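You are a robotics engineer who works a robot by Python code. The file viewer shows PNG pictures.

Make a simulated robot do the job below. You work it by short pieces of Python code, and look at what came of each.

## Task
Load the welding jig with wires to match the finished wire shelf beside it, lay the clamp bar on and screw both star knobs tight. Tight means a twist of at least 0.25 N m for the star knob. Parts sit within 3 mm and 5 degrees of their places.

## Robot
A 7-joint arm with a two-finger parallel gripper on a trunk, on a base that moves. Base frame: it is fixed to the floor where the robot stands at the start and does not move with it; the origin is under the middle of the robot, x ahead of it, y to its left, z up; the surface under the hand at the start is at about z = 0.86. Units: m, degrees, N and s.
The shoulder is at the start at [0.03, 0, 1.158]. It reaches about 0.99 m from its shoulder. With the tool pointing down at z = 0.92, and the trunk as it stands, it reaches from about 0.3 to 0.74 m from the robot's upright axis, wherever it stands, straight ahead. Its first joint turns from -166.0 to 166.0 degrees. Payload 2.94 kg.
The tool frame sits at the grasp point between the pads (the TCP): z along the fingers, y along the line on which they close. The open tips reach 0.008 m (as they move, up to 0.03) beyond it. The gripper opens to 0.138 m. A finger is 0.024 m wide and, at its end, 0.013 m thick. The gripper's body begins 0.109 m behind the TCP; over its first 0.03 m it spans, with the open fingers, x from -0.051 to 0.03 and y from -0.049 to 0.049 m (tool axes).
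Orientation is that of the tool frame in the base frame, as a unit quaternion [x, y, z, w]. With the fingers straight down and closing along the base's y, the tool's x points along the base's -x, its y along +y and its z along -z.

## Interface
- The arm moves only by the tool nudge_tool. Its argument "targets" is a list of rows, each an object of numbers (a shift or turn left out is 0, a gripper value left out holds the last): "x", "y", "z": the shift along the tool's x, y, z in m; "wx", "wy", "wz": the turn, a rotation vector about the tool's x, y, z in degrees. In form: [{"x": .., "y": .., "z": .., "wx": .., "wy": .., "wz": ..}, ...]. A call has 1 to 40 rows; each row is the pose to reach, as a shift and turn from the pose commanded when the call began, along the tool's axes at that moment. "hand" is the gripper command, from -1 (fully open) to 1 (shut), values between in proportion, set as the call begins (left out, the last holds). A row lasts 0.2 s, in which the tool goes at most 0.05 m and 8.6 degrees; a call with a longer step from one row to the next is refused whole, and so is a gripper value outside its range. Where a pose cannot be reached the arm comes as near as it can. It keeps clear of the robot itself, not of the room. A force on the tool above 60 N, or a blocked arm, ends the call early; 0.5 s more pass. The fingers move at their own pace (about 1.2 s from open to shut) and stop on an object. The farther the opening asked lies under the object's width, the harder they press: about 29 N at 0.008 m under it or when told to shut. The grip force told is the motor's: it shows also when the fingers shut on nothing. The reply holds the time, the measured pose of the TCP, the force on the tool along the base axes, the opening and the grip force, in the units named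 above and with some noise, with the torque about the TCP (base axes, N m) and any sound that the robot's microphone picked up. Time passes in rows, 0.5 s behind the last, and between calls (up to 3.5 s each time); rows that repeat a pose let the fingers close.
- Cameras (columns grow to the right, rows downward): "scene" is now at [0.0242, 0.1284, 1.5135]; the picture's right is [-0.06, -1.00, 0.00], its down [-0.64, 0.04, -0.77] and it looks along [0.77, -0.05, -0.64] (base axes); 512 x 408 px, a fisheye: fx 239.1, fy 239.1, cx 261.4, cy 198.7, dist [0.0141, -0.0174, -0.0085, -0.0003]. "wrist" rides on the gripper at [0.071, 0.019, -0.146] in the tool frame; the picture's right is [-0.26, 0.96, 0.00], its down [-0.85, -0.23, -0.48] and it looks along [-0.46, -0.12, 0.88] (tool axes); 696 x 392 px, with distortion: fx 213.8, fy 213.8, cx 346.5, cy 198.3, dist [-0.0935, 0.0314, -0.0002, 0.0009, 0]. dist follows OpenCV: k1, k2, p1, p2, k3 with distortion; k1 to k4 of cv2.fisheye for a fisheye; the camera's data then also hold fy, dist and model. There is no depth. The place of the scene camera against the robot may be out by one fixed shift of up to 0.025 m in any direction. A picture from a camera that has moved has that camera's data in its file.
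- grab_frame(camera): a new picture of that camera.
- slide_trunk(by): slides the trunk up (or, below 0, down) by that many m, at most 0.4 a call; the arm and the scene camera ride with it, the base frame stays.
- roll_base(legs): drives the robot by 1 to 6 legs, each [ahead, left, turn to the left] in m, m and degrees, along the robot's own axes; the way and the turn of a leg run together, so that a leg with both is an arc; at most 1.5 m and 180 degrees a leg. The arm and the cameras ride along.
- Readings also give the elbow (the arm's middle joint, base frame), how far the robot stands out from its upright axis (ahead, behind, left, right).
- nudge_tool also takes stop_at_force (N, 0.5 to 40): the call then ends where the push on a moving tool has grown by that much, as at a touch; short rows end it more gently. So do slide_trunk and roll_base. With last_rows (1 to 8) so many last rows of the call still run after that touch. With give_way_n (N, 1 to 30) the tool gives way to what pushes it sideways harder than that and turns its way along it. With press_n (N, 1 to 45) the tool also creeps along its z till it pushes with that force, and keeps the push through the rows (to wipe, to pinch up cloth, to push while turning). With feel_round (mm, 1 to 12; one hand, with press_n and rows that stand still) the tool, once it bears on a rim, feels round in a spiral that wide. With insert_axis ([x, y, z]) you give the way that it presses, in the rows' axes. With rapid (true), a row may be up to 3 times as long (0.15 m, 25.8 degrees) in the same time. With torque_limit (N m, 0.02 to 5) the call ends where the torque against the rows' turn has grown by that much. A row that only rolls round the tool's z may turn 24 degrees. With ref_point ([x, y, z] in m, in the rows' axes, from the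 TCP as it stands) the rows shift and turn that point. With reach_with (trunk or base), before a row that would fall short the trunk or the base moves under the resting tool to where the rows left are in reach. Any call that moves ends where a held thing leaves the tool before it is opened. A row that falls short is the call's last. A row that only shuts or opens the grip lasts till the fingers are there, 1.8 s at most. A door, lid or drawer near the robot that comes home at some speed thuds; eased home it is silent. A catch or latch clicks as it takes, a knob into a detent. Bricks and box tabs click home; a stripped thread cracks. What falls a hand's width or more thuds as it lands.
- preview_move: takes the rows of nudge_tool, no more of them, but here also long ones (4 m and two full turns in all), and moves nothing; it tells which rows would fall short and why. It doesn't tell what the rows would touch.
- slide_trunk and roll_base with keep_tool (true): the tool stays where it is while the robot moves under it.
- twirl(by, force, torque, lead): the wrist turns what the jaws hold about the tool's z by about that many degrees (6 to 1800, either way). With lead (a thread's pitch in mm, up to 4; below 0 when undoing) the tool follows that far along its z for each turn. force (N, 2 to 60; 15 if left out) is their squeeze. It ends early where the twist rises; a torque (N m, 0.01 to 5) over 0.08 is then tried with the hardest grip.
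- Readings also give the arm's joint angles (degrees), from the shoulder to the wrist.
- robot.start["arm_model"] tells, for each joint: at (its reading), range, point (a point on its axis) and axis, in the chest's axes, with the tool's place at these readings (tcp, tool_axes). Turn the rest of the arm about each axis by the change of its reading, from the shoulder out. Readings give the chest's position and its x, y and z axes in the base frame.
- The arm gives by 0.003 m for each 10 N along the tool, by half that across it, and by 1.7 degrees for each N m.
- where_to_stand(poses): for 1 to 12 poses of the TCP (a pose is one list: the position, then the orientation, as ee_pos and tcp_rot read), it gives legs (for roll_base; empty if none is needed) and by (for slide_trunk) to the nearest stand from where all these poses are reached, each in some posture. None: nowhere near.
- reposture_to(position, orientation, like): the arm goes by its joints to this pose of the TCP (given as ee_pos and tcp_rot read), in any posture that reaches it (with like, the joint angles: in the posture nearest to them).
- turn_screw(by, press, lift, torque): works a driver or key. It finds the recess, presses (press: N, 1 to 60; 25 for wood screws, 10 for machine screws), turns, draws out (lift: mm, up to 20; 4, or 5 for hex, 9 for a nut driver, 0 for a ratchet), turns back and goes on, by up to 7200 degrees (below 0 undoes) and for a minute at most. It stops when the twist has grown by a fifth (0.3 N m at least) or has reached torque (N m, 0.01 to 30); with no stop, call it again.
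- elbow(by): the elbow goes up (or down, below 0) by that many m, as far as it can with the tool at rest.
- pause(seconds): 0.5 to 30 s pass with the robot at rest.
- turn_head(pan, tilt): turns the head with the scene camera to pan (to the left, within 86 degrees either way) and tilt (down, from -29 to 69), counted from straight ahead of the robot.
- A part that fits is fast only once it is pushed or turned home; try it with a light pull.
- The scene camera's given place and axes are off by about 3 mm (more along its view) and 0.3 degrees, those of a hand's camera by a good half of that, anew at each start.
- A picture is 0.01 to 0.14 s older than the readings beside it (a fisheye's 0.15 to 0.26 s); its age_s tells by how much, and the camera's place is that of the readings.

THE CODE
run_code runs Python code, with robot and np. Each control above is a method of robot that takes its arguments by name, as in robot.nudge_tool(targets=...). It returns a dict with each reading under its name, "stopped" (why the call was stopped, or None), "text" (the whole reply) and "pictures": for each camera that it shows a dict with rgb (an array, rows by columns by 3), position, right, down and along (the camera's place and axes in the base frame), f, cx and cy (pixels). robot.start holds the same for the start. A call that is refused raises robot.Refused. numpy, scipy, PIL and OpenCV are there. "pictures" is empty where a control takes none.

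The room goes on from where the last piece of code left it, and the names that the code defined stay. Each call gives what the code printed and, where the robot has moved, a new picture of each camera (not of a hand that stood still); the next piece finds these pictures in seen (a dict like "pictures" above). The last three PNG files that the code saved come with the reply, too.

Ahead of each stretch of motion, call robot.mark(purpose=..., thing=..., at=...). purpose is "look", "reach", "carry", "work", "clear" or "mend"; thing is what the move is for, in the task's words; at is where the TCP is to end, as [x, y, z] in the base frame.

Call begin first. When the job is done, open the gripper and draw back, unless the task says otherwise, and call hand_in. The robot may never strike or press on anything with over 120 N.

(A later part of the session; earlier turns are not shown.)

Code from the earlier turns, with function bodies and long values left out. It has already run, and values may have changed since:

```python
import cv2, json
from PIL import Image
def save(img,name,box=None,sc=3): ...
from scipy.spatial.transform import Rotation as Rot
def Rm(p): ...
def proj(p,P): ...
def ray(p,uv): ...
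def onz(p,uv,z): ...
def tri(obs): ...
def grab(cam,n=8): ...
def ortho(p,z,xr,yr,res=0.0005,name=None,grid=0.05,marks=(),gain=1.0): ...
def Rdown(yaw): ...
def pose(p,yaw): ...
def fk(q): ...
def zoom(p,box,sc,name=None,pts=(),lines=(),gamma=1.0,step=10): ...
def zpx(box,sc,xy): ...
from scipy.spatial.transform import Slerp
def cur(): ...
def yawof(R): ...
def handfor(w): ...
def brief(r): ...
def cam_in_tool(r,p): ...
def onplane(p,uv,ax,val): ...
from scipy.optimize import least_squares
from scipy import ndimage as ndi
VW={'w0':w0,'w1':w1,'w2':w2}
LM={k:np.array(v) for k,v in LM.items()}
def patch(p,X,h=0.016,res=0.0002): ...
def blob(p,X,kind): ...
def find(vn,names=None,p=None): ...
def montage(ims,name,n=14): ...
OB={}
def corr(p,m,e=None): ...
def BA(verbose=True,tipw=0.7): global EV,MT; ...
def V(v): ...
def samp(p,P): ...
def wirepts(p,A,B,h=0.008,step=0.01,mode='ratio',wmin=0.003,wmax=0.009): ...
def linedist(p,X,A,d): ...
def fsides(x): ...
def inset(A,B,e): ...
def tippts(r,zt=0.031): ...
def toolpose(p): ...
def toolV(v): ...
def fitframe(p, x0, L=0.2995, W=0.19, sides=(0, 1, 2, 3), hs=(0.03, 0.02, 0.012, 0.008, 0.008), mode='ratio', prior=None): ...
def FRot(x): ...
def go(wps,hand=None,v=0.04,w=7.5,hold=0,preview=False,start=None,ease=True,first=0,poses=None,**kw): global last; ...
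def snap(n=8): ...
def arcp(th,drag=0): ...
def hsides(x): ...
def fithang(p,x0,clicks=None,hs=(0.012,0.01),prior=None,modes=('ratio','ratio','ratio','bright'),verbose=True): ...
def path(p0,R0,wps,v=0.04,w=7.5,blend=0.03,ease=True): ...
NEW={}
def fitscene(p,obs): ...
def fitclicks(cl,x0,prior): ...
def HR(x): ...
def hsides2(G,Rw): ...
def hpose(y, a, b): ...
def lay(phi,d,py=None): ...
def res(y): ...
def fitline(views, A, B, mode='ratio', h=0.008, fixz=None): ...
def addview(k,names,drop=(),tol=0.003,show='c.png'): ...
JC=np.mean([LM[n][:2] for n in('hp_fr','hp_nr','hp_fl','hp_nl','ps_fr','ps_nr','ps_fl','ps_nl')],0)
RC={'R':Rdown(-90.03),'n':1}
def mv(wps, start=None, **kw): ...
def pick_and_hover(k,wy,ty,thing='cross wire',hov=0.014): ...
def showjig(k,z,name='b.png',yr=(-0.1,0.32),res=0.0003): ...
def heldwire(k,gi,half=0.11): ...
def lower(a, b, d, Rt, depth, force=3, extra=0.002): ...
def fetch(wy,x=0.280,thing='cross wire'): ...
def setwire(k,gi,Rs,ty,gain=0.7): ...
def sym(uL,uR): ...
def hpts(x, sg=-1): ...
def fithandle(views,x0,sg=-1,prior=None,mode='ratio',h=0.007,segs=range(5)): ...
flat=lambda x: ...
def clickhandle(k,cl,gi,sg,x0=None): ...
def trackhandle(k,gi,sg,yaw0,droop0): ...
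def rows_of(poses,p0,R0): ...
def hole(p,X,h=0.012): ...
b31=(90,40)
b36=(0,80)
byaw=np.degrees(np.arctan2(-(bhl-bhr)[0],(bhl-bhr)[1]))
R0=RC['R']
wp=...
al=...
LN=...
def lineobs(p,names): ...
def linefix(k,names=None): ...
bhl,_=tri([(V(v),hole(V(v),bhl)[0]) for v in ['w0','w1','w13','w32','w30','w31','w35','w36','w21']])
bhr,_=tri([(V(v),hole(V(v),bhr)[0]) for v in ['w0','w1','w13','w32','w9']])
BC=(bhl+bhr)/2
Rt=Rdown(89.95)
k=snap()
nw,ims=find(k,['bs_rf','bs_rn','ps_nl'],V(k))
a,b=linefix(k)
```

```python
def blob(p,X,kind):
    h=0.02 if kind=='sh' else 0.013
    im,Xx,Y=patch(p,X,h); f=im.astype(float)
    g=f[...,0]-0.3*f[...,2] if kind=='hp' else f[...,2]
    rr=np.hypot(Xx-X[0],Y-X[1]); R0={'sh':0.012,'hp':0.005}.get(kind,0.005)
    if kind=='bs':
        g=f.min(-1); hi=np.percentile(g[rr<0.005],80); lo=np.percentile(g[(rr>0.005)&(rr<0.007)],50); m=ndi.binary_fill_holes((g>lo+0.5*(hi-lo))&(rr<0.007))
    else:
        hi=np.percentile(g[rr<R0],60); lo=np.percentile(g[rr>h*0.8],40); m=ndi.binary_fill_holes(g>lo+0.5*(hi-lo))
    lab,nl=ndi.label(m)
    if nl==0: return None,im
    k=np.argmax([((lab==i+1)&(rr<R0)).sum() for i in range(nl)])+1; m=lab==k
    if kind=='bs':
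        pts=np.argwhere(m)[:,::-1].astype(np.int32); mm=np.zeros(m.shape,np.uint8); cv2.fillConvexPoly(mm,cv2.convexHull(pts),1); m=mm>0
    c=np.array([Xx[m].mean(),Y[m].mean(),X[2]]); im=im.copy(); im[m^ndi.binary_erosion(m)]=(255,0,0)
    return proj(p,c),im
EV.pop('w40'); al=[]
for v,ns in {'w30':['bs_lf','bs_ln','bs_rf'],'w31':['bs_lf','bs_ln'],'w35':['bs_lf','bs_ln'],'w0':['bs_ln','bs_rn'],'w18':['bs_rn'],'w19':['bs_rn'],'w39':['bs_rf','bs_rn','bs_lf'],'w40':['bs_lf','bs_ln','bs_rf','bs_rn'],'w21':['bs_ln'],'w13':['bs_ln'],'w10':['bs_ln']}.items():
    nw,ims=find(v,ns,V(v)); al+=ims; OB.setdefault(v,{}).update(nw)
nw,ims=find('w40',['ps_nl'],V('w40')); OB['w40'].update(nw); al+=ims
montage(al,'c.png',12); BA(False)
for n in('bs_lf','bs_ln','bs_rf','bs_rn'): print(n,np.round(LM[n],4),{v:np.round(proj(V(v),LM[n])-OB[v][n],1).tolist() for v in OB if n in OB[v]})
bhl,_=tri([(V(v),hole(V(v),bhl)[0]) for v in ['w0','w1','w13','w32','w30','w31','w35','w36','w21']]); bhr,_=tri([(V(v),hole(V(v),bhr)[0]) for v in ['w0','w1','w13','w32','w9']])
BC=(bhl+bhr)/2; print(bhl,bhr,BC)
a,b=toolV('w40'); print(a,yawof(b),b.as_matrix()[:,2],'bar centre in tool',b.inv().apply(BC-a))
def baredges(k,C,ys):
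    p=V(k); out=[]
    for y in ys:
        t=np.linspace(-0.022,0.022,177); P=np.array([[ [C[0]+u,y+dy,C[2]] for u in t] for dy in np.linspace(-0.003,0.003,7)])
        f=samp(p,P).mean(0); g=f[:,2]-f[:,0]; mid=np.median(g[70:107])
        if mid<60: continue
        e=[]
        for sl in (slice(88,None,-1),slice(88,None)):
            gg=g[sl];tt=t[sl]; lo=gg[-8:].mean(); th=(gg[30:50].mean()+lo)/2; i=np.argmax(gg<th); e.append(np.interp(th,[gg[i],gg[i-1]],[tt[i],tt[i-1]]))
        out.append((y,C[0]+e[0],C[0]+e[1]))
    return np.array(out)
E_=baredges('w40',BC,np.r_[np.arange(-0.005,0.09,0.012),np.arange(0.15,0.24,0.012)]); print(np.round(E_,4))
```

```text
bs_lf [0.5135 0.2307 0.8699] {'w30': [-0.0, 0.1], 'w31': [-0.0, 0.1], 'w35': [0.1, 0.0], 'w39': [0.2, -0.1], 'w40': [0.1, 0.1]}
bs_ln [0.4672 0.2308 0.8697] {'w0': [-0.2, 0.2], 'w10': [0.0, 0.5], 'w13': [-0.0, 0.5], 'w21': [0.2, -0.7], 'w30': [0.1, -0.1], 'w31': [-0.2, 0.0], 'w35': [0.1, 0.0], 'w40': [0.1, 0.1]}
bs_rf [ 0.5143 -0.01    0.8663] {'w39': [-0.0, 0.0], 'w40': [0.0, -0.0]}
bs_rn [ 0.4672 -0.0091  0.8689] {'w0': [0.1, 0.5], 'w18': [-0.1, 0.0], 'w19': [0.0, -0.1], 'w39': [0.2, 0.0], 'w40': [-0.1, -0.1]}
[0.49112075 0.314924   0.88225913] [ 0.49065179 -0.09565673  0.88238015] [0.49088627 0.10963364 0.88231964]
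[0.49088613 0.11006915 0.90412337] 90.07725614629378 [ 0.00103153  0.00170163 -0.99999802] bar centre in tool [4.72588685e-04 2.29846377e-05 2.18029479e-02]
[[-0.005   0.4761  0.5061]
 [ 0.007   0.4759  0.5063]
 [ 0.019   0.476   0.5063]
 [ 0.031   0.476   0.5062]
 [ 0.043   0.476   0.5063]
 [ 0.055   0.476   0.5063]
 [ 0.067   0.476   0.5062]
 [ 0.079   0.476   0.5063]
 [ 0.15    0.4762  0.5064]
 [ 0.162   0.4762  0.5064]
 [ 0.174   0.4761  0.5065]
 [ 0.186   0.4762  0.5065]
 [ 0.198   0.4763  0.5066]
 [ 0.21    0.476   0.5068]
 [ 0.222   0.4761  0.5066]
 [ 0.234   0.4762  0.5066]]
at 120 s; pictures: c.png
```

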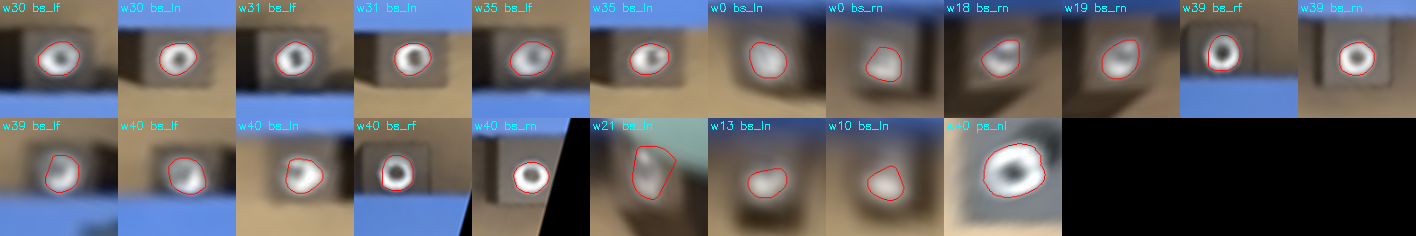

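```python
OB['w21'].pop('bs_ln',None); OB['w30'].pop('bs_rf',None); BA(False); a,b=toolV('w40')
gb=b.inv().apply(BC-a); Rb40=b; a40=a
robot.mark(purpose="carry",thing="clamp bar",at=[float(JC[0]),float(JC[1]),0.932])
go([],poses=[(a+[0,0,z],b) for z in (0.002,0.006,0.012,0.018,0.022,0.024)],start=(a,b),hand=1,first=2,hold=3)
k=snap(); sc9=grab('scene',8)
a,b=addview(k,['bs_lf','bs_ln','bs_rf','bs_rn','ps_nl'],tol=0.003)
C=a+b.apply(gb); print(C)
E_=baredges(k,C,np.r_[np.arange(-0.005,0.09,0.012),np.arange(0.15,0.24,0.012)]); print(np.round(np.c_[E_[:,0],(E_[:,1]+E_[:,2])/2,E_[:,2]-E_[:,1]],4))
save(sc9['rgb'],'a.png',(235,215,410,340),9)
```

```text
t 122.9 pos [0.4901, 0.1093, 0.9271] yaw 89.68 z [ 0.      0.0028 -1.    ] F [-0.1, 0.1, -4.9] T [0.0, -0.03, -0.01] w 0.0299 g 28.6 q [12.6, 39.9, 5.5, 93.3, -4.6, 47.0, -94.9] stopped None
  >> mean force: [0.16, -0.13, -3.82]
  >> joints allow a turn about the tool's z of: [310.0, -110.0]
w41 ['bs_lf', 'bs_ln', 'bs_rf', 'bs_rn', 'ps_nl'] tool [0.4902 0.1101 0.9276] yaw 89.58 z [ 0.0013  0.0025 -1.    ] res [0.9, 0.1, 0.3, 0.3, 0.2]
[0.4902386  0.10969394 0.90589201]
[[-0.005   0.4892  0.0304]
 [ 0.007   0.4893  0.0305]
 [ 0.019   0.4893  0.0302]
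 [ 0.031   0.4893  0.0302]
 [ 0.043   0.4894  0.0303]
 [ 0.055   0.4894  0.0302]
 [ 0.067   0.4895  0.0302]
 [ 0.079   0.4896  0.03  ]
 [ 0.15    0.4901  0.0298]
 [ 0.162   0.4898  0.0305]
 [ 0.174   0.49    0.0305]
 [ 0.186   0.4903  0.0311]
 [ 0.198   0.4905  0.0305]
 [ 0.21    0.4903  0.0302]
 [ 0.222   0.4903  0.0302]
 [ 0.234   0.4905  0.0301]]
at 123 s; pictures: scene, wrist, c.png, a.png
```

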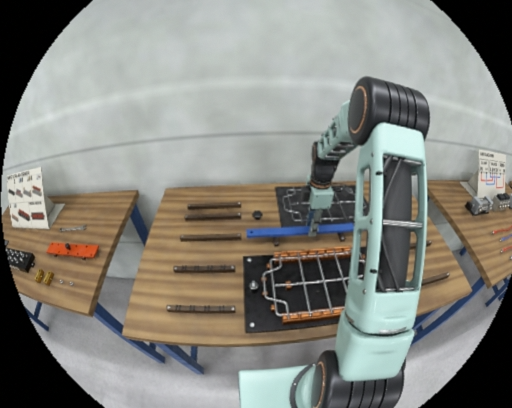

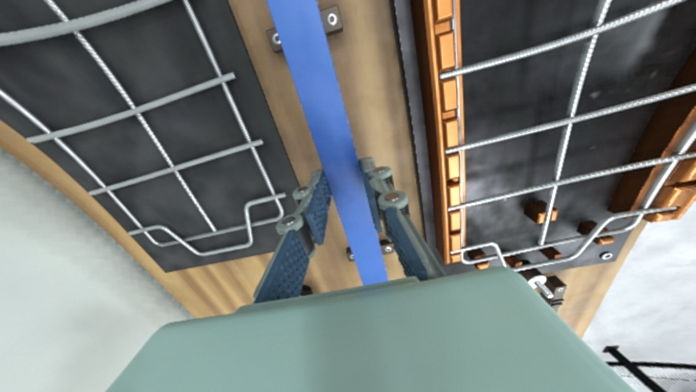

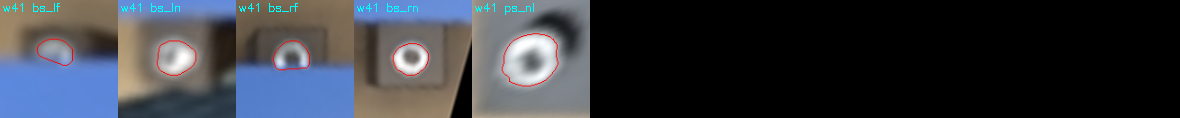

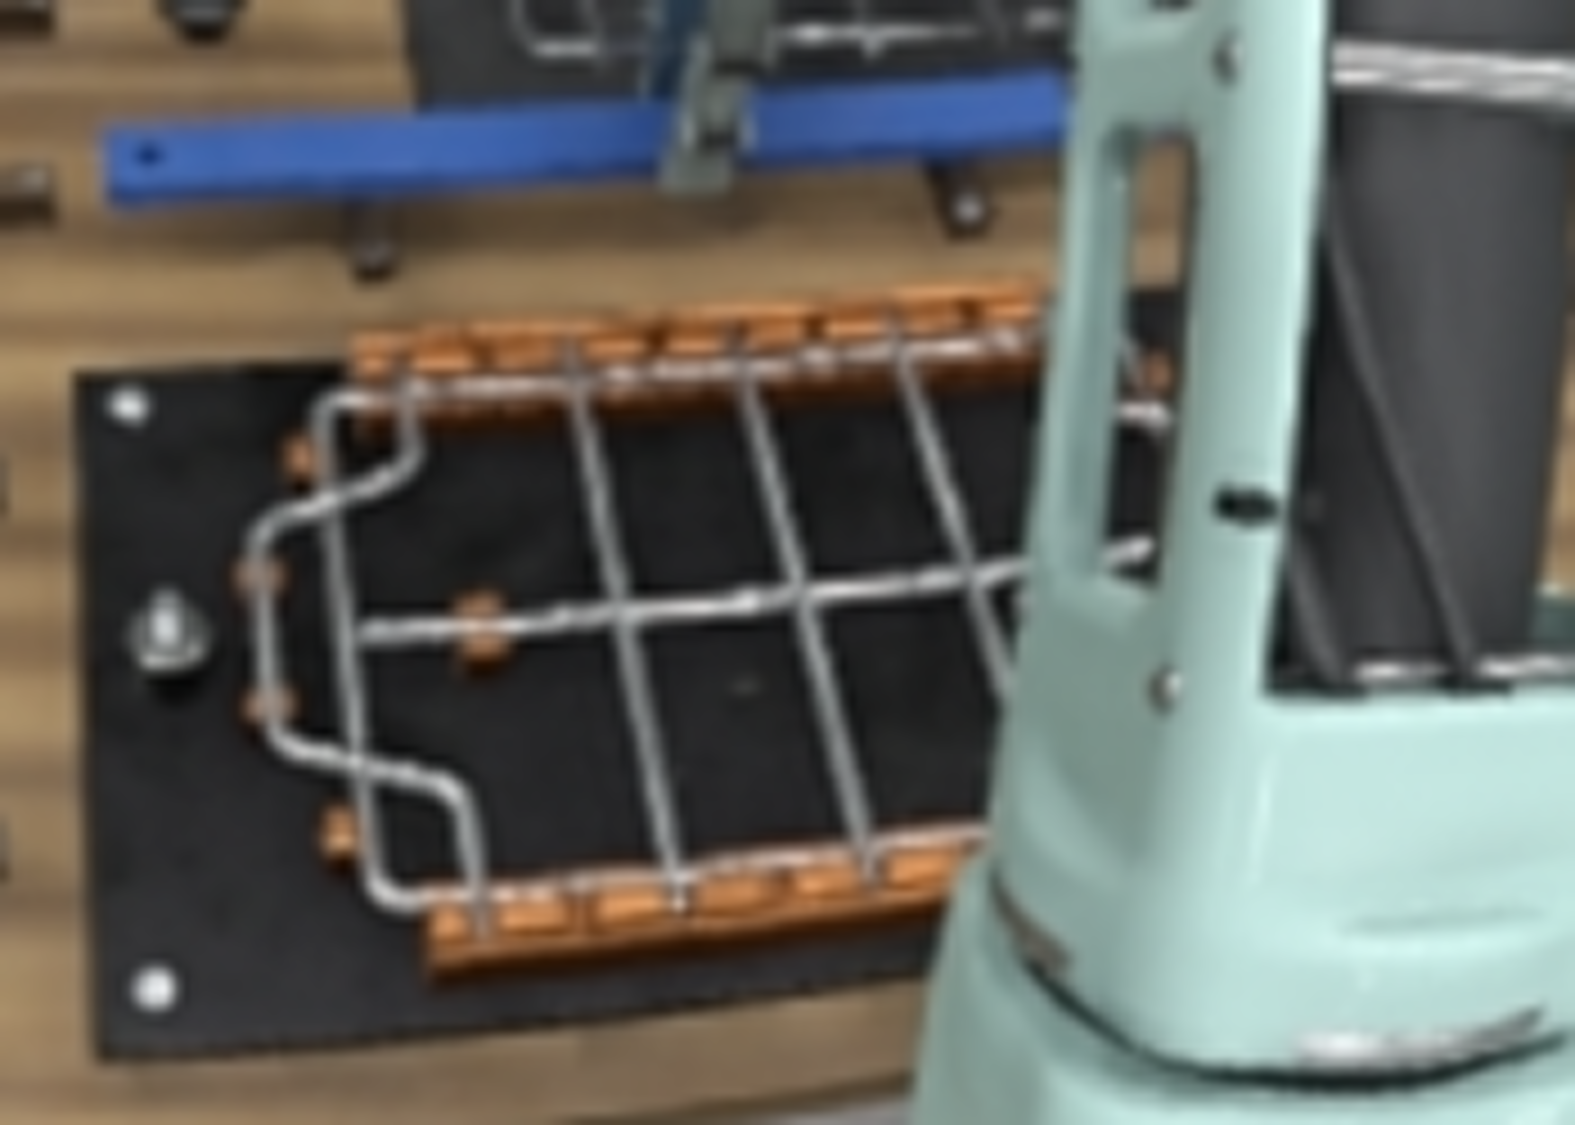

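```python
for n in('bs_lf','bs_rf'): OB[k].pop(n,None)
BA(False); a,b=toolV(k)
cs=[('w15',(241,251)),('w17',(586-420,261)),('w27',(1001-840,253)),('w26',(1577-1260,235))]
ob=[]
for v,xy in cs:
    u=proj(V(v),[0.29,0.3166,0.91]); ob.append((V(v),zpx((int(u[0])-35,int(u[1])-35),6,xy)))
SL,e_=tri(ob); print('left stud top',SL,e_)
Rt=Rdown(90.0)*(Rdown(90).inv()*Rb40); Rt=Rot.from_euler('z',0.06,degrees=True)*Rt
RC['R']=Rt*b.inv()*RC['R']
pt=np.r_[JC,0.9395]-Rt.apply(gb)
go([(a+[-0.005,0,0.04],Rt),((0.45,0.11,0.978),Rt),(pt+[0.02,0,0.017],Rt),(pt,Rt)],start=(a,b),v=0.025,ease=2.5,hold=1)
k=snap(); sc10=grab('scene',8)
a,b=addview(k,['bs_rn','bs_ln','ps_fl','ps_nl','ps_nr','ps_fr'],tol=0.003)
C=a+b.apply(gb); print(C)
E_=baredges(k,C,np.r_[np.arange(0.0,0.09,0.012),np.arange(0.15,0.24,0.012)]); print(np.round(np.c_[E_[:,0],(E_[:,1]+E_[:,2])/2,E_[:,2]-E_[:,1]],4))
save(sc10['rgb'],'a.png',(235,215,410,340),9)
ortho(V(k),0.8957,(0.16,0.42),(-0.06,0.32),0.00025,'b.png',grid=0.02)
```

```text
left stud top [0.29045101 0.31690693 0.91917872] [array([ 0.51, -0.34]), array([-0.19, -0.13]), array([-0.11,  0.84]), array([-1.23, -0.43])]
t 125.8 pos [0.2894, 0.1117, 0.9628] yaw 90.08 z [ 0.0014  0.0042 -1.    ] F [0.2, -0.3, -5.1] T [0.02, 0.0, -0.02] w 0.0299 g 29.1 q [19.9, 12.7, 6.8, 132.7, -2.4, 34.8, -101.6] stopped None
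  >> joints allow a turn about the tool's z of: [340.0, -130.0]
w42 ['bs_rn', 'bs_ln', 'ps_fl', 'ps_nl'] tool [0.2899 0.111  0.9633] yaw 90.03 z [-0.0018  0.0031 -1.    ] res [0.3, 0.3, 0.5, 0.4]
[0.28984442 0.11064236 0.94157936]
[[0.     0.2897 0.0303]
 [0.012  0.2896 0.0304]
 [0.024  0.2896 0.0304]
 [0.036  0.2896 0.0305]
 [0.048  0.2895 0.0302]
 [0.06   0.2895 0.0306]
 [0.072  0.2894 0.0306]
 [0.084  0.2894 0.0305]
 [0.15   0.2894 0.0301]
 [0.162  0.2894 0.0302]
 [0.174  0.2893 0.0306]
 [0.186  0.2892 0.0306]
 [0.198  0.2892 0.0305]
 [0.21   0.2891 0.0302]
 [0.222  0.2889 0.0309]
 [0.234  0.2889 0.0303]]
at 126 s; pictures: scene, wrist, c.png, a.png, b.png
```

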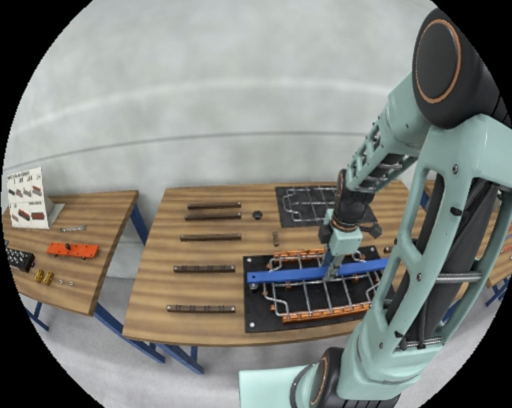

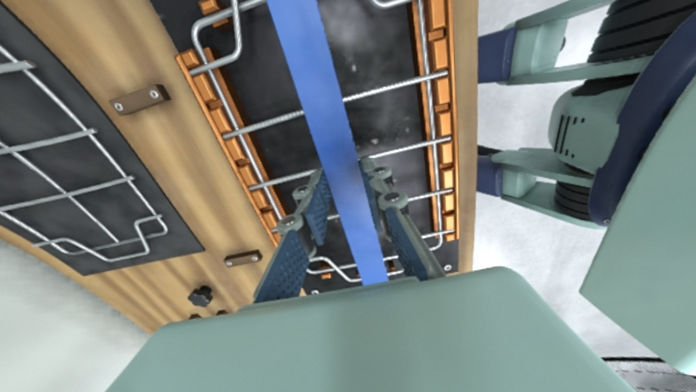

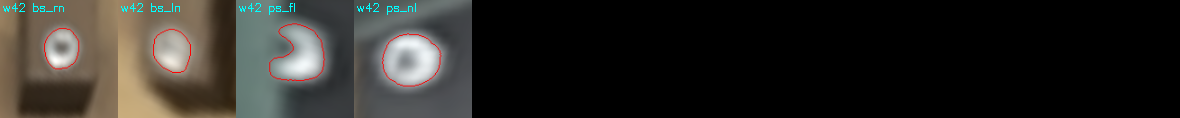

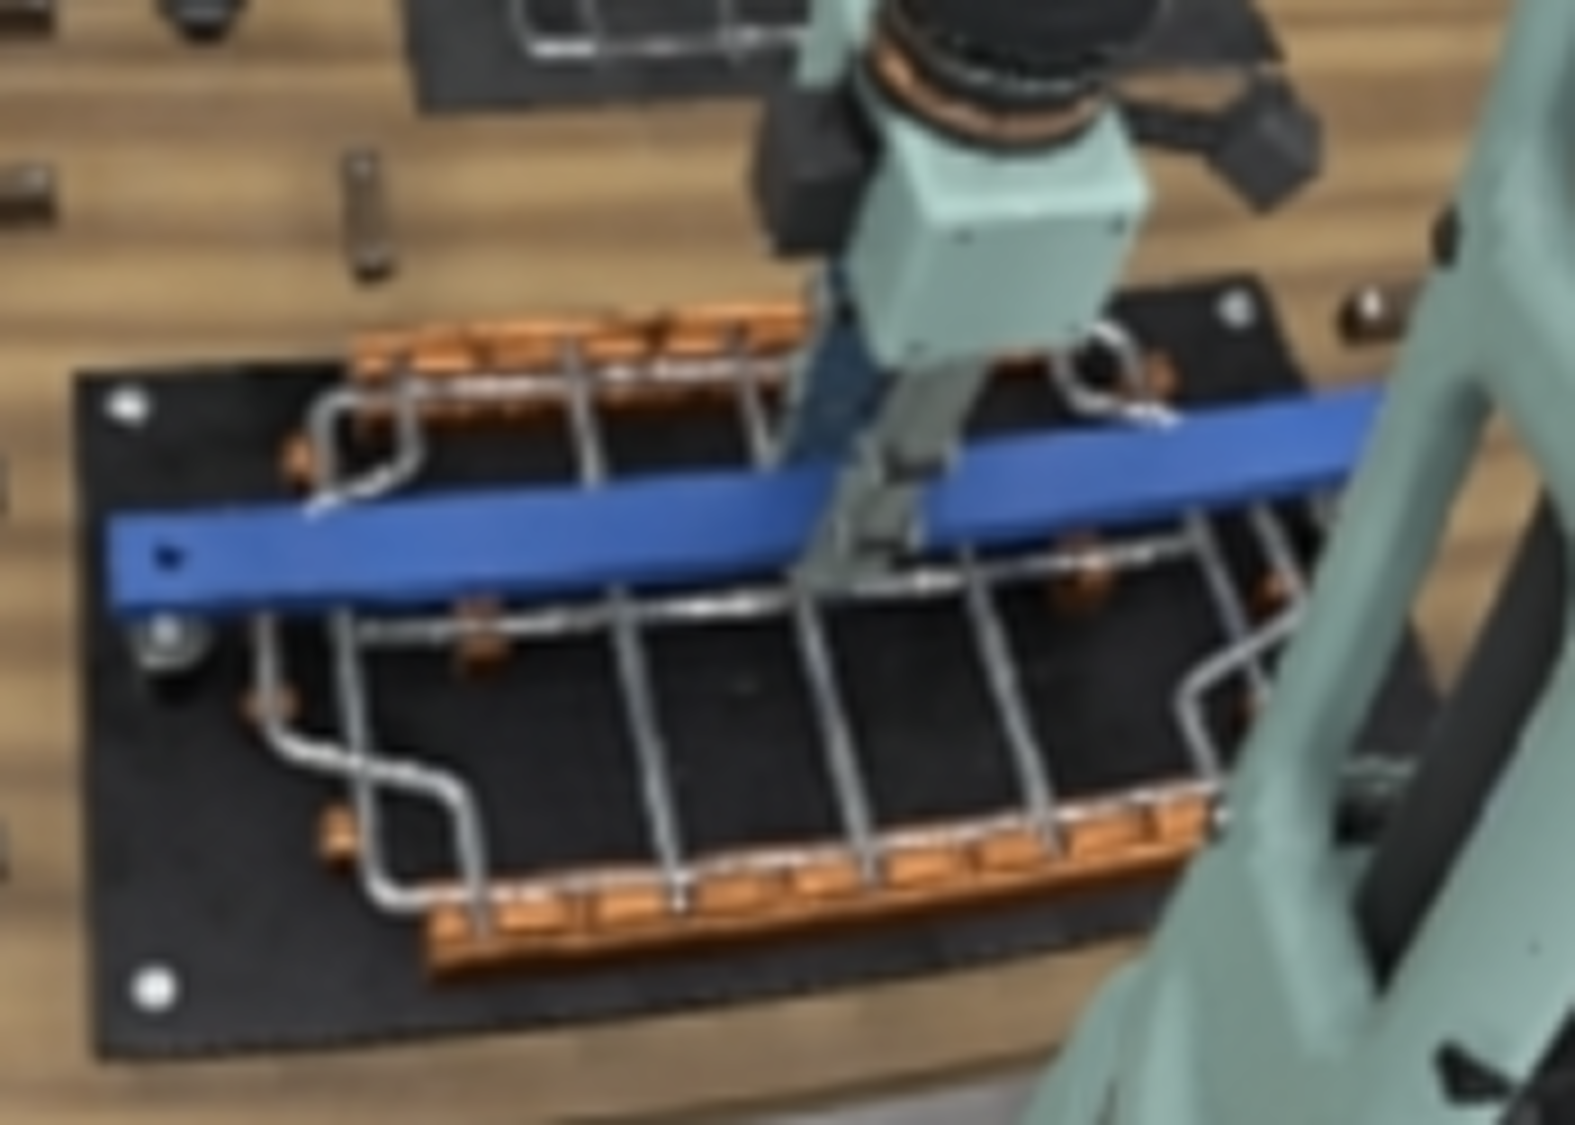

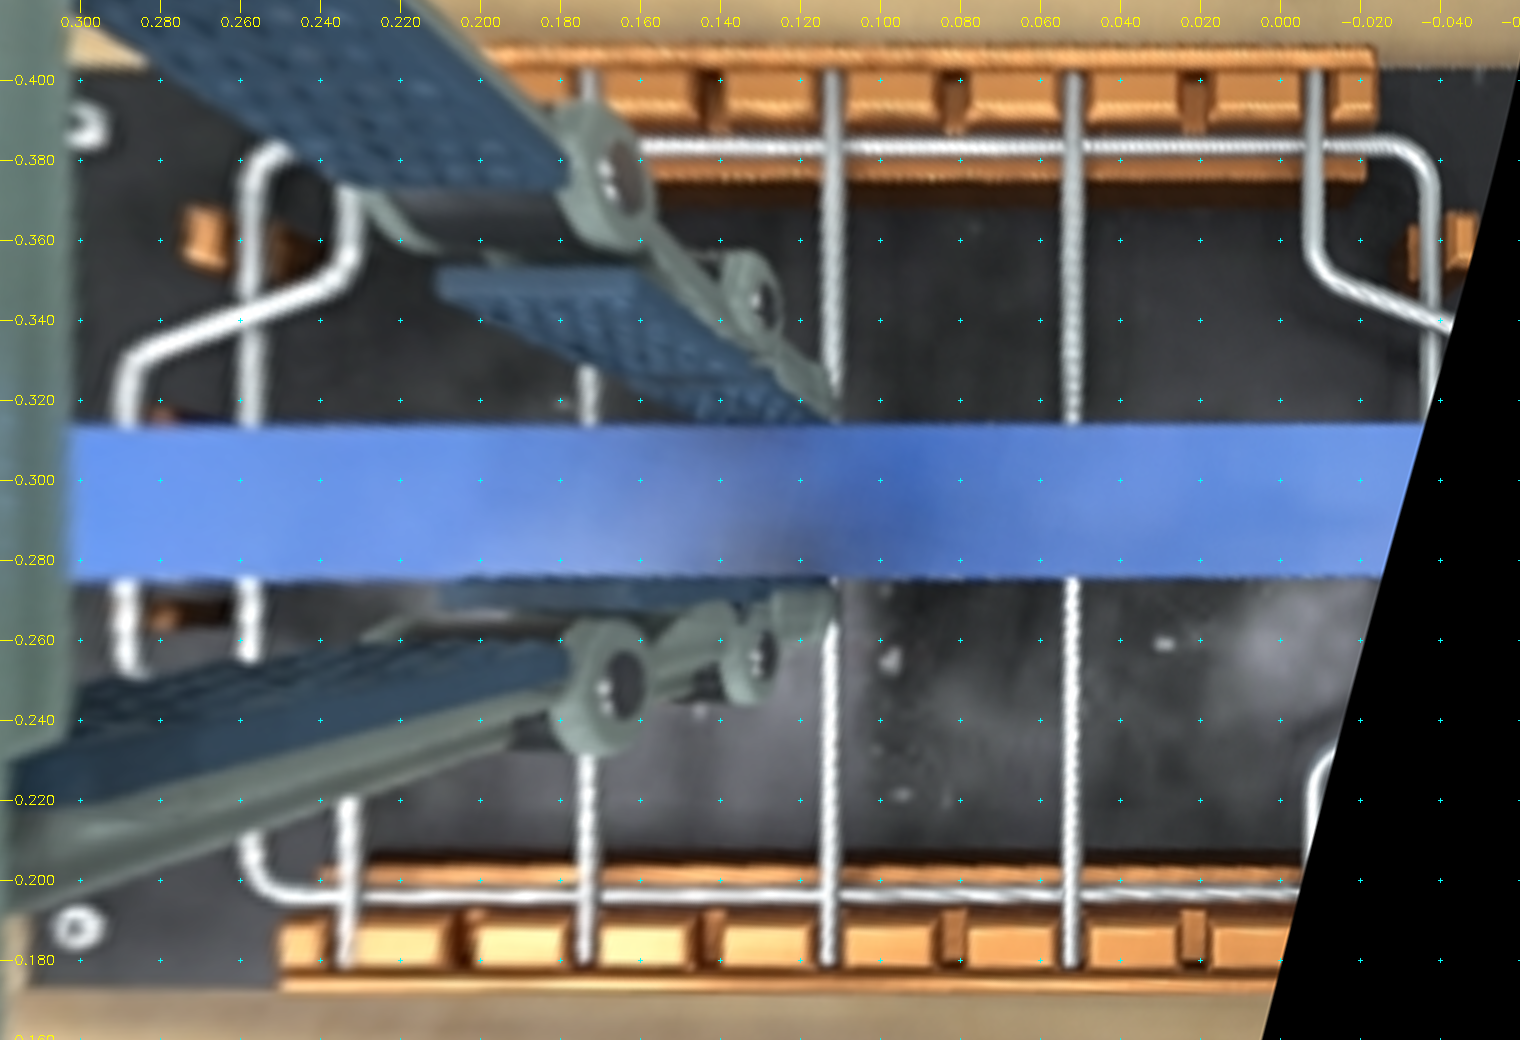

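```python
OB[k].pop('ps_fl',None); BA(False); a,b=toolV(k)
Rt=Rot.from_euler('z',-0.17,degrees=True)*Rot.from_euler('x',-0.1,degrees=True)*b; RC['R']=Rt*b.inv()*RC['R']
go([],poses=[(a+[0.0009*f_,0.0007*f_,-z],Slerp([0,1],Rot.concatenate([b,Rt]))(f_)) for f_,z in ((0.6,0.002),(1,0.005),(1,0.0072),(1,0.0078))],start=(a,b))
k=snap(); sc11=grab('scene',8)
a,b=addview(k,['bs_rn','bs_ln','ps_nl','bs_rf','bs_lf'],tol=0.003)
def barline(k):
    a,b=toolV(k); C=a+b.apply(gb)
    E_=baredges(k,C,np.r_[np.arange(0.0,0.09,0.012),np.arange(0.15,0.24,0.012)]); f_=np.polyfit(E_[:,0],(E_[:,1]+E_[:,2])/2,1)
    print('centre',np.round(C,4),'x at studs',np.round(np.polyval(f_,[JC[1]-0.205,JC[1]+0.205]),4),'width',np.round(np.polyval(np.polyfit(E_[:,0],E_[:,2]-E_[:,1],1),[0,0.23]),4)); return C,f_
C,f_=barline(k)
ortho(V(k),0.8957,(0.16,0.42),(-0.06,0.32),0.00025,'b.png',grid=0.02)
zoom(sc11,(238,262,278,300),20,'a.png')
```

```text
t 127.0 pos [0.291, 0.111, 0.9554] yaw 90.16 z [ 0.     -0.0057 -1.    ] F [-0.6, -0.4, -3.5] T [0.04, -0.04, 0.0] w 0.0299 g 28.3 q [19.1, 13.9, 6.6, 132.8, -3.5, 33.5, -100.0] stopped None
  >> joints allow a turn about the tool's z of: [340.0, -130.0]
w43 ['bs_rn', 'bs_ln', 'ps_nl', 'bs_lf'] tool [0.2909 0.1115 0.9554] yaw 90.04 z [-0.0016 -0.0042 -1.    ] res [0.2, 0.0, 0.3, 0.2]
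centre [0.2909 0.111  0.9336] x at studs [0.2912 0.2897] width [0.0305 0.0304]
at 127 s; pictures: scene, wrist, c.png, b.png, a.png
```

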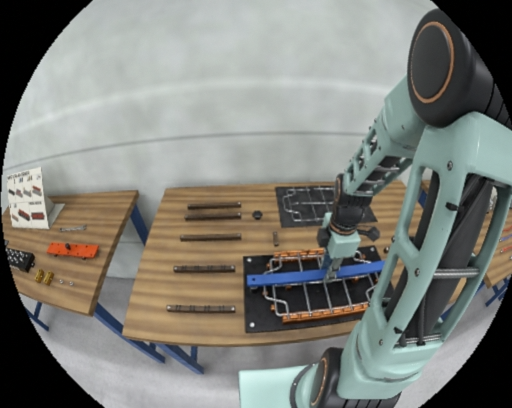

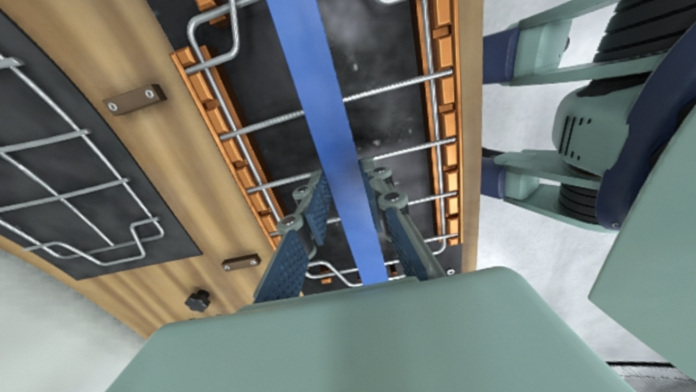

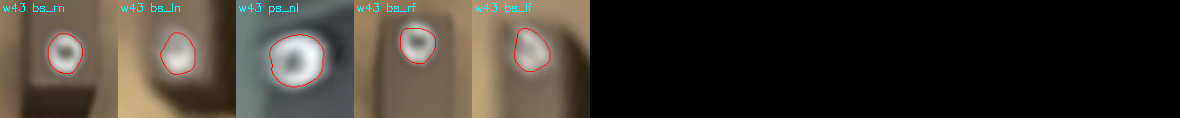

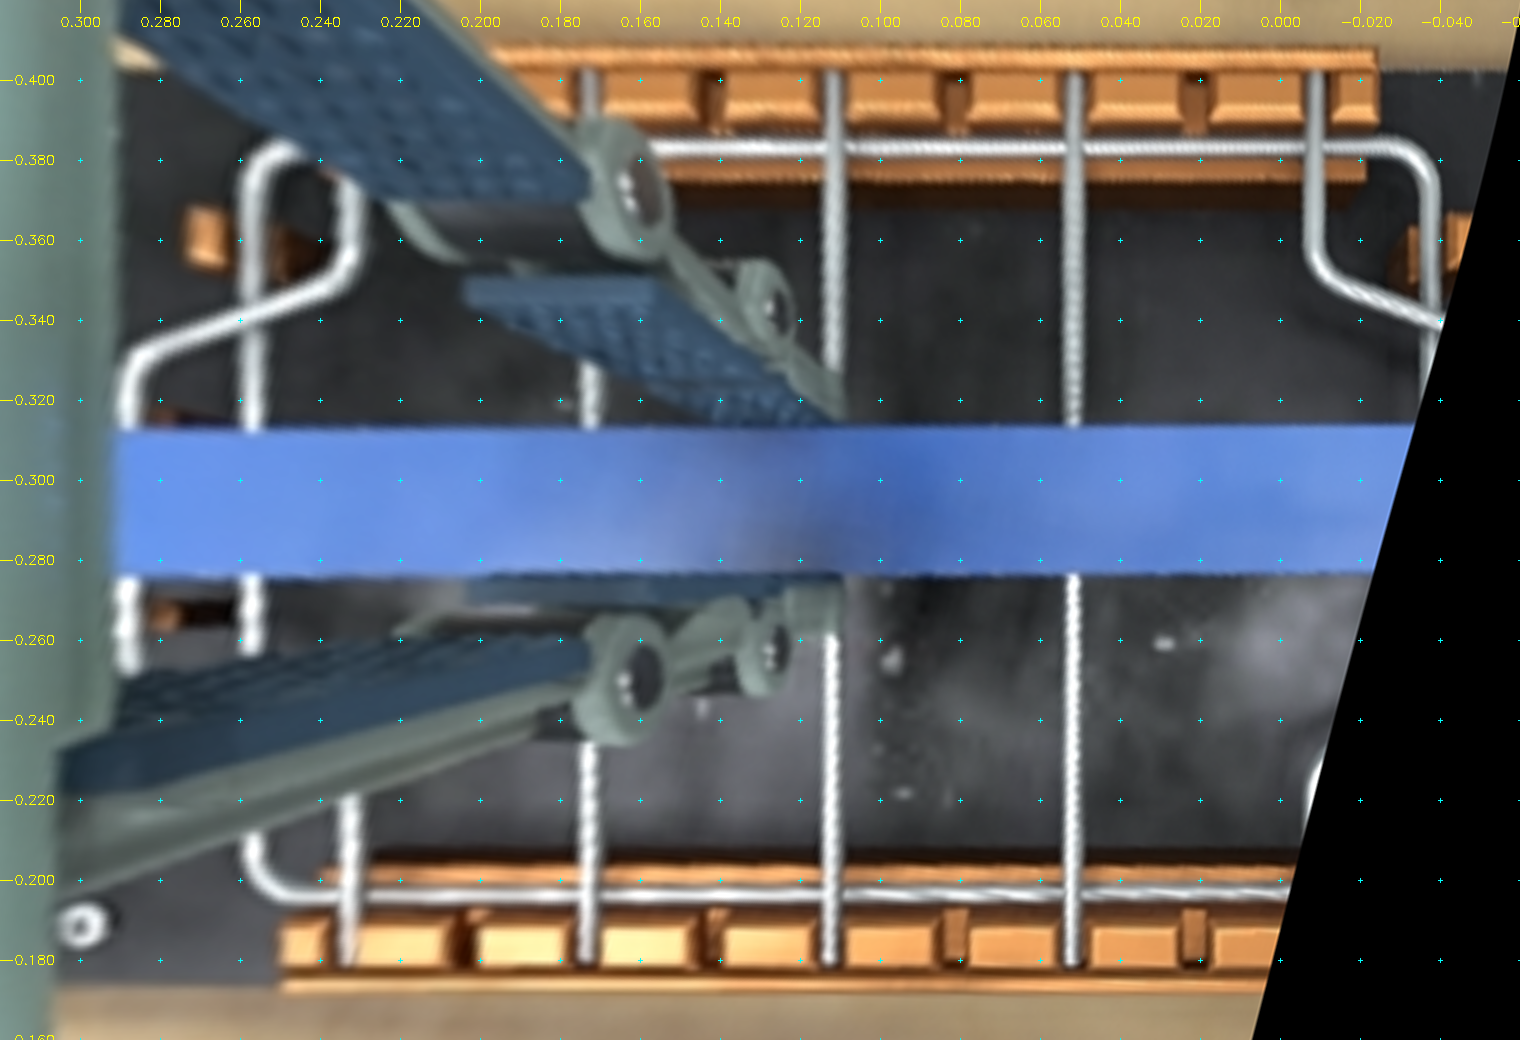

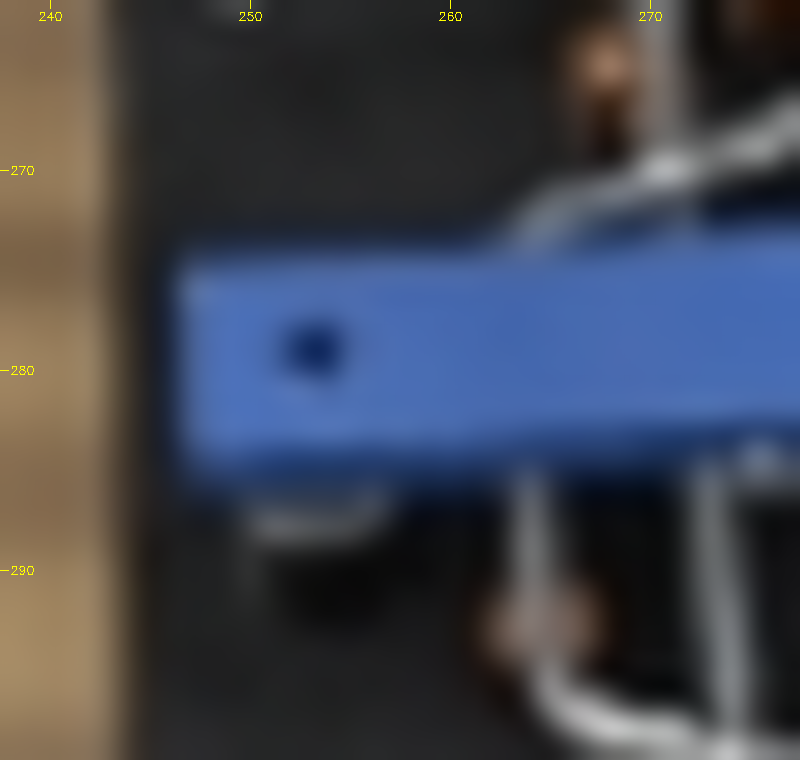

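```python
Rt=Rot.from_euler('z',-0.1,degrees=True)*Rot.from_euler('x',0.12,degrees=True)*b; RC['R']=Rt*b.inv()*RC['R']
zs=[0.001,0.0025,0.004,0.0055,0.0075,0.0105,0.014,0.0175,0.0205,0.0225,0.024,0.025,0.026,0.027]
go([],poses=[(a+[0,0.0003,-z],Rt) for z in zs],start=(a,b),stop_at_force=6)
k=snap(); sc12=grab('scene',8)
a,b=addview(k,['bs_rn','bs_ln','ps_nl','bs_lf'],tol=0.003)
C,f_=barline(k)
save(sc12['rgb'],'a.png',(235,235,410,340),9)
ortho(V(k),0.8957,(0.16,0.42),(-0.06,0.32),0.00025,'b.png',grid=0.02)
```

```text
t 129.9 pos [0.2898, 0.1133, 0.933] yaw 90.00 z [-0.0028  0.0028 -1.    ] F [0.1, -0.3, -3.7] T [-0.03, -0.01, -0.1] w 0.0299 g 28.5 q [19.3, 17.4, 6.5, 133.4, -3.6, 29.5, -100.1] stopped stopped in row 12: the force on the tool changed by as much as was asked; the commanded pose now lies on the row's line, as far along as the tool got
  >> joints allow a turn about the tool's z of: [340.0, -130.0]
  >> stopped in row 12: the force on the tool changed by as much as was asked; the commanded pose now lies on the row's line, as far along as the tool got
w44 ['bs_rn', 'bs_ln', 'bs_lf'] tool [0.2917 0.1117 0.9328] yaw 90.05 z [-0.0036  0.0031 -1.    ] res [0.2, 0.2, 0.1]
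centre [0.2916 0.1113 0.9111] x at studs [0.2914 0.2909] width [0.0303 0.0305]
at 130 s; pictures: scene, wrist, c.png, a.png, b.png
```

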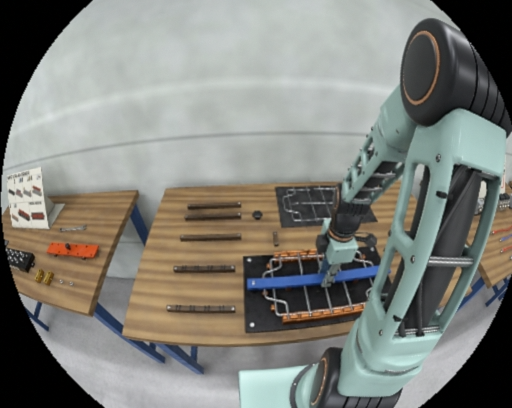

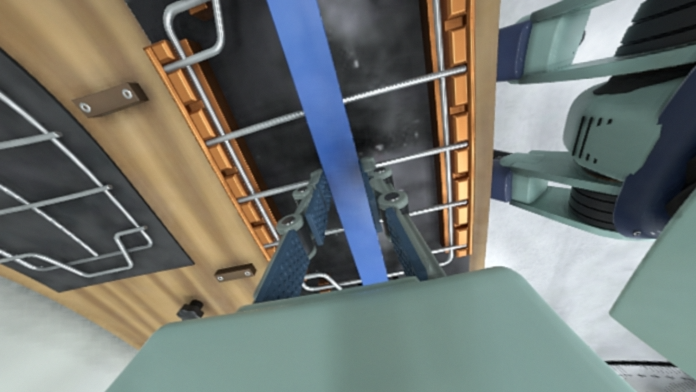

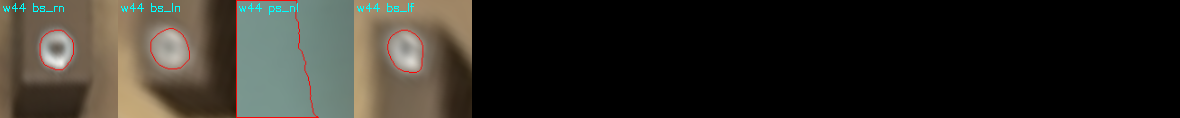

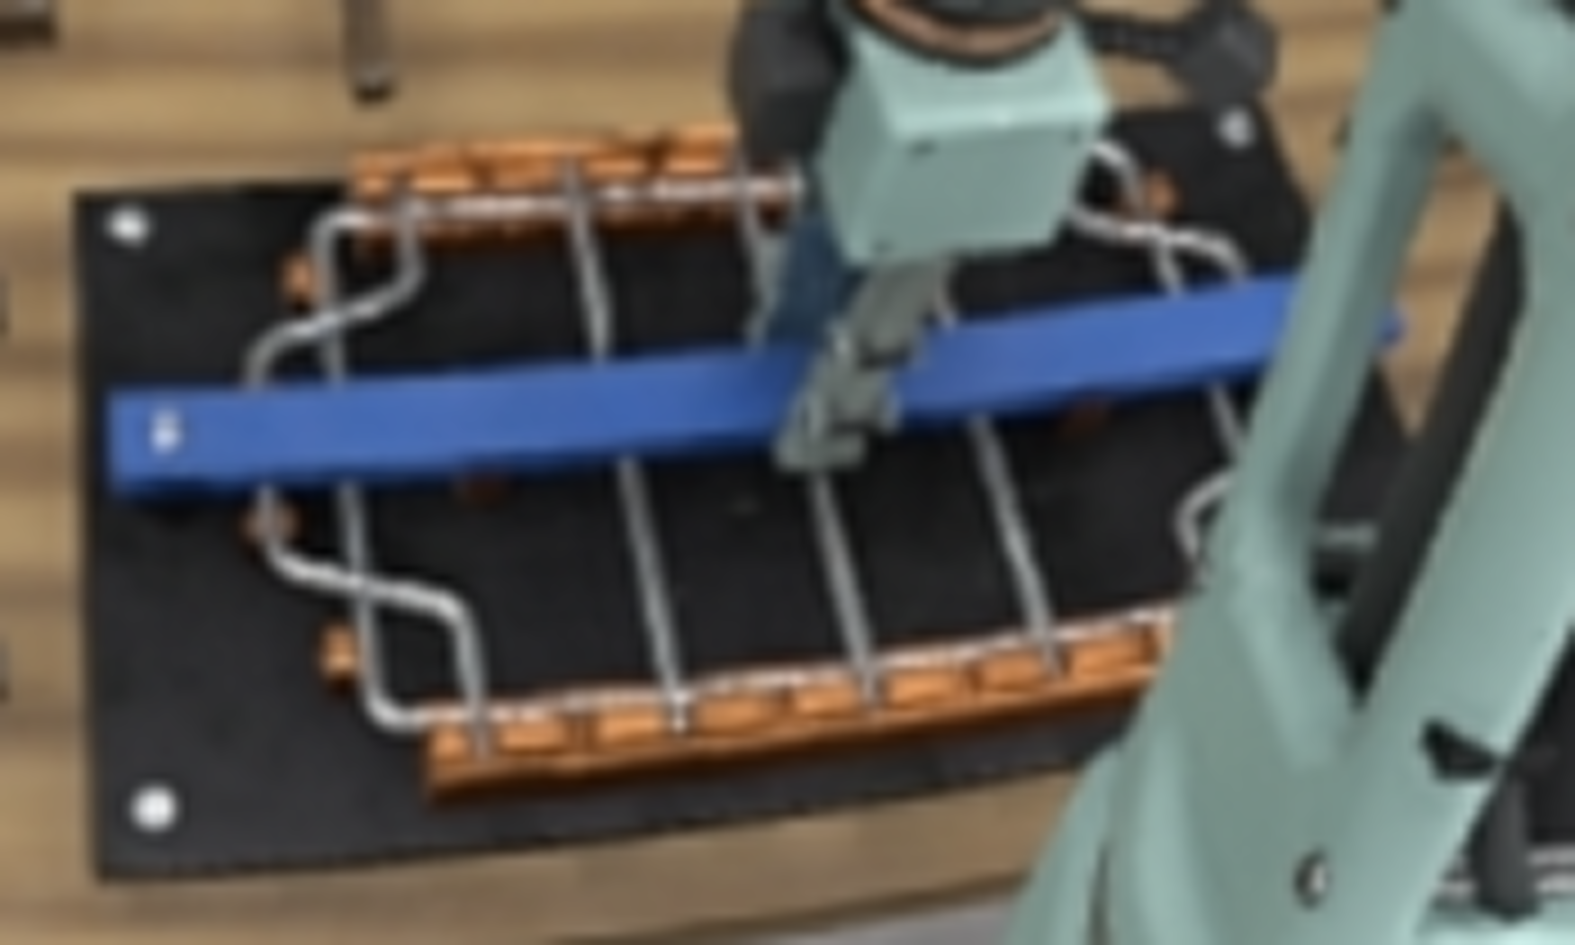

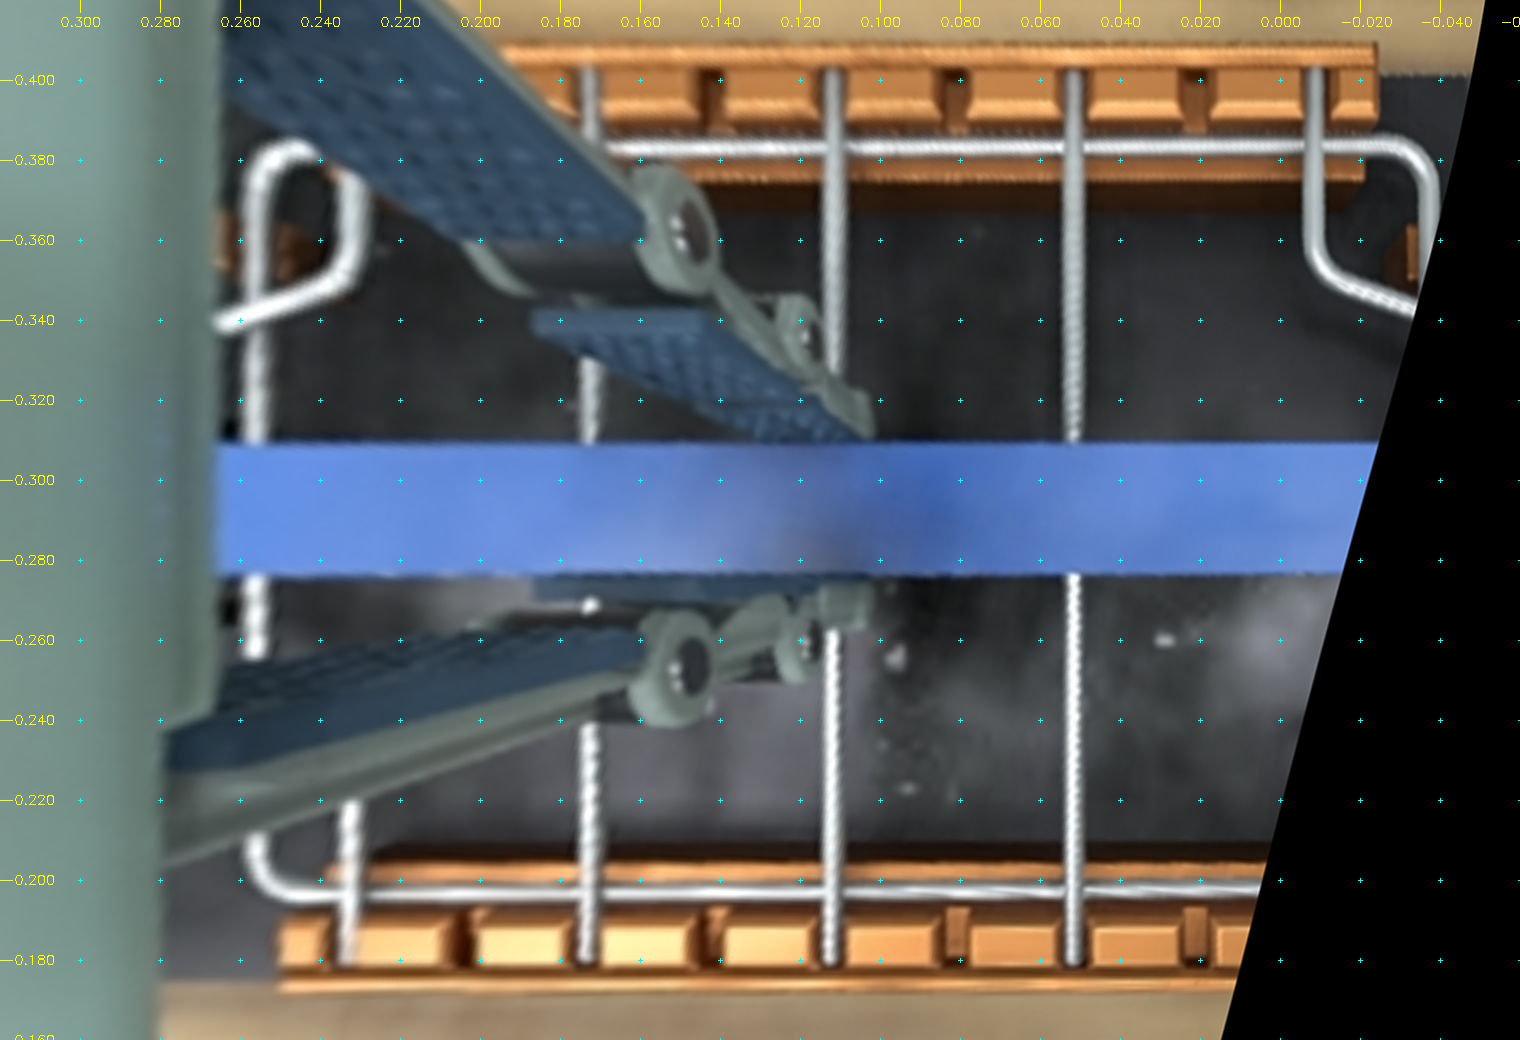

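```python
a=(cur()[0]+toolV(k)[0])/2; R0=RC['R']
robot.mark(purpose="reach",thing="star knob",at=[0.604,0.289,0.90])
wp=[(a+[0,0,0.035],R0),(a+[0.03,0.018,0.05],Rdown(90)),((0.58,0.276,0.975),Rdown(92)),((0.6038,0.289,0.945),Rdown(92.4))]
mv(wp,start=a,hand=handfor(0.054),first=1,v=0.036,hold=1,ease=1.8)
k=snap(); sc13=grab('scene',8)
a,b=addview(k,['bs_lf','bs_ln','hs_1','hs_2','hs_3','hs_1l','hs_2l','ps_fl','ws_f'],tol=0.003)
Image.fromarray(np.hstack([ortho(V(v),0.883,(0.565,0.645),(0.25,0.33),0.00015,grid=0.01,gain=1.4) for v in(k,'w31','w36')])).save('b.png')
save(sc13['rgb'],'a.png',(235,235,410,340),9)
```

```text
t 133.7 pos [0.6038, 0.2911, 0.9447] yaw 92.27 z [ 0.0029 -0.0028 -1.    ] F [0.8, 0.0, -0.4] T [0.01, -0.02, 0.02] w 0.0534 g 0.1 q [-4.3, 56.6, 9.8, 58.2, -9.2, 65.8, -78.9] stopped None
  >> joints allow a turn about the tool's z of: [280.0, -110.0]
w45 ['bs_lf', 'bs_ln', 'hs_1', 'hs_2', 'hs_3', 'ps_fl', 'ws_f'] tool [0.604  0.2902 0.9452] yaw 92.27 z [ 0.0018 -0.0051 -1.    ] res [0.3, 0.3, 0.1, 1.6, 0.2, 0.1, 0.2]
at 134 s; pictures: scene, wrist, c.png, b.png, a.png
```

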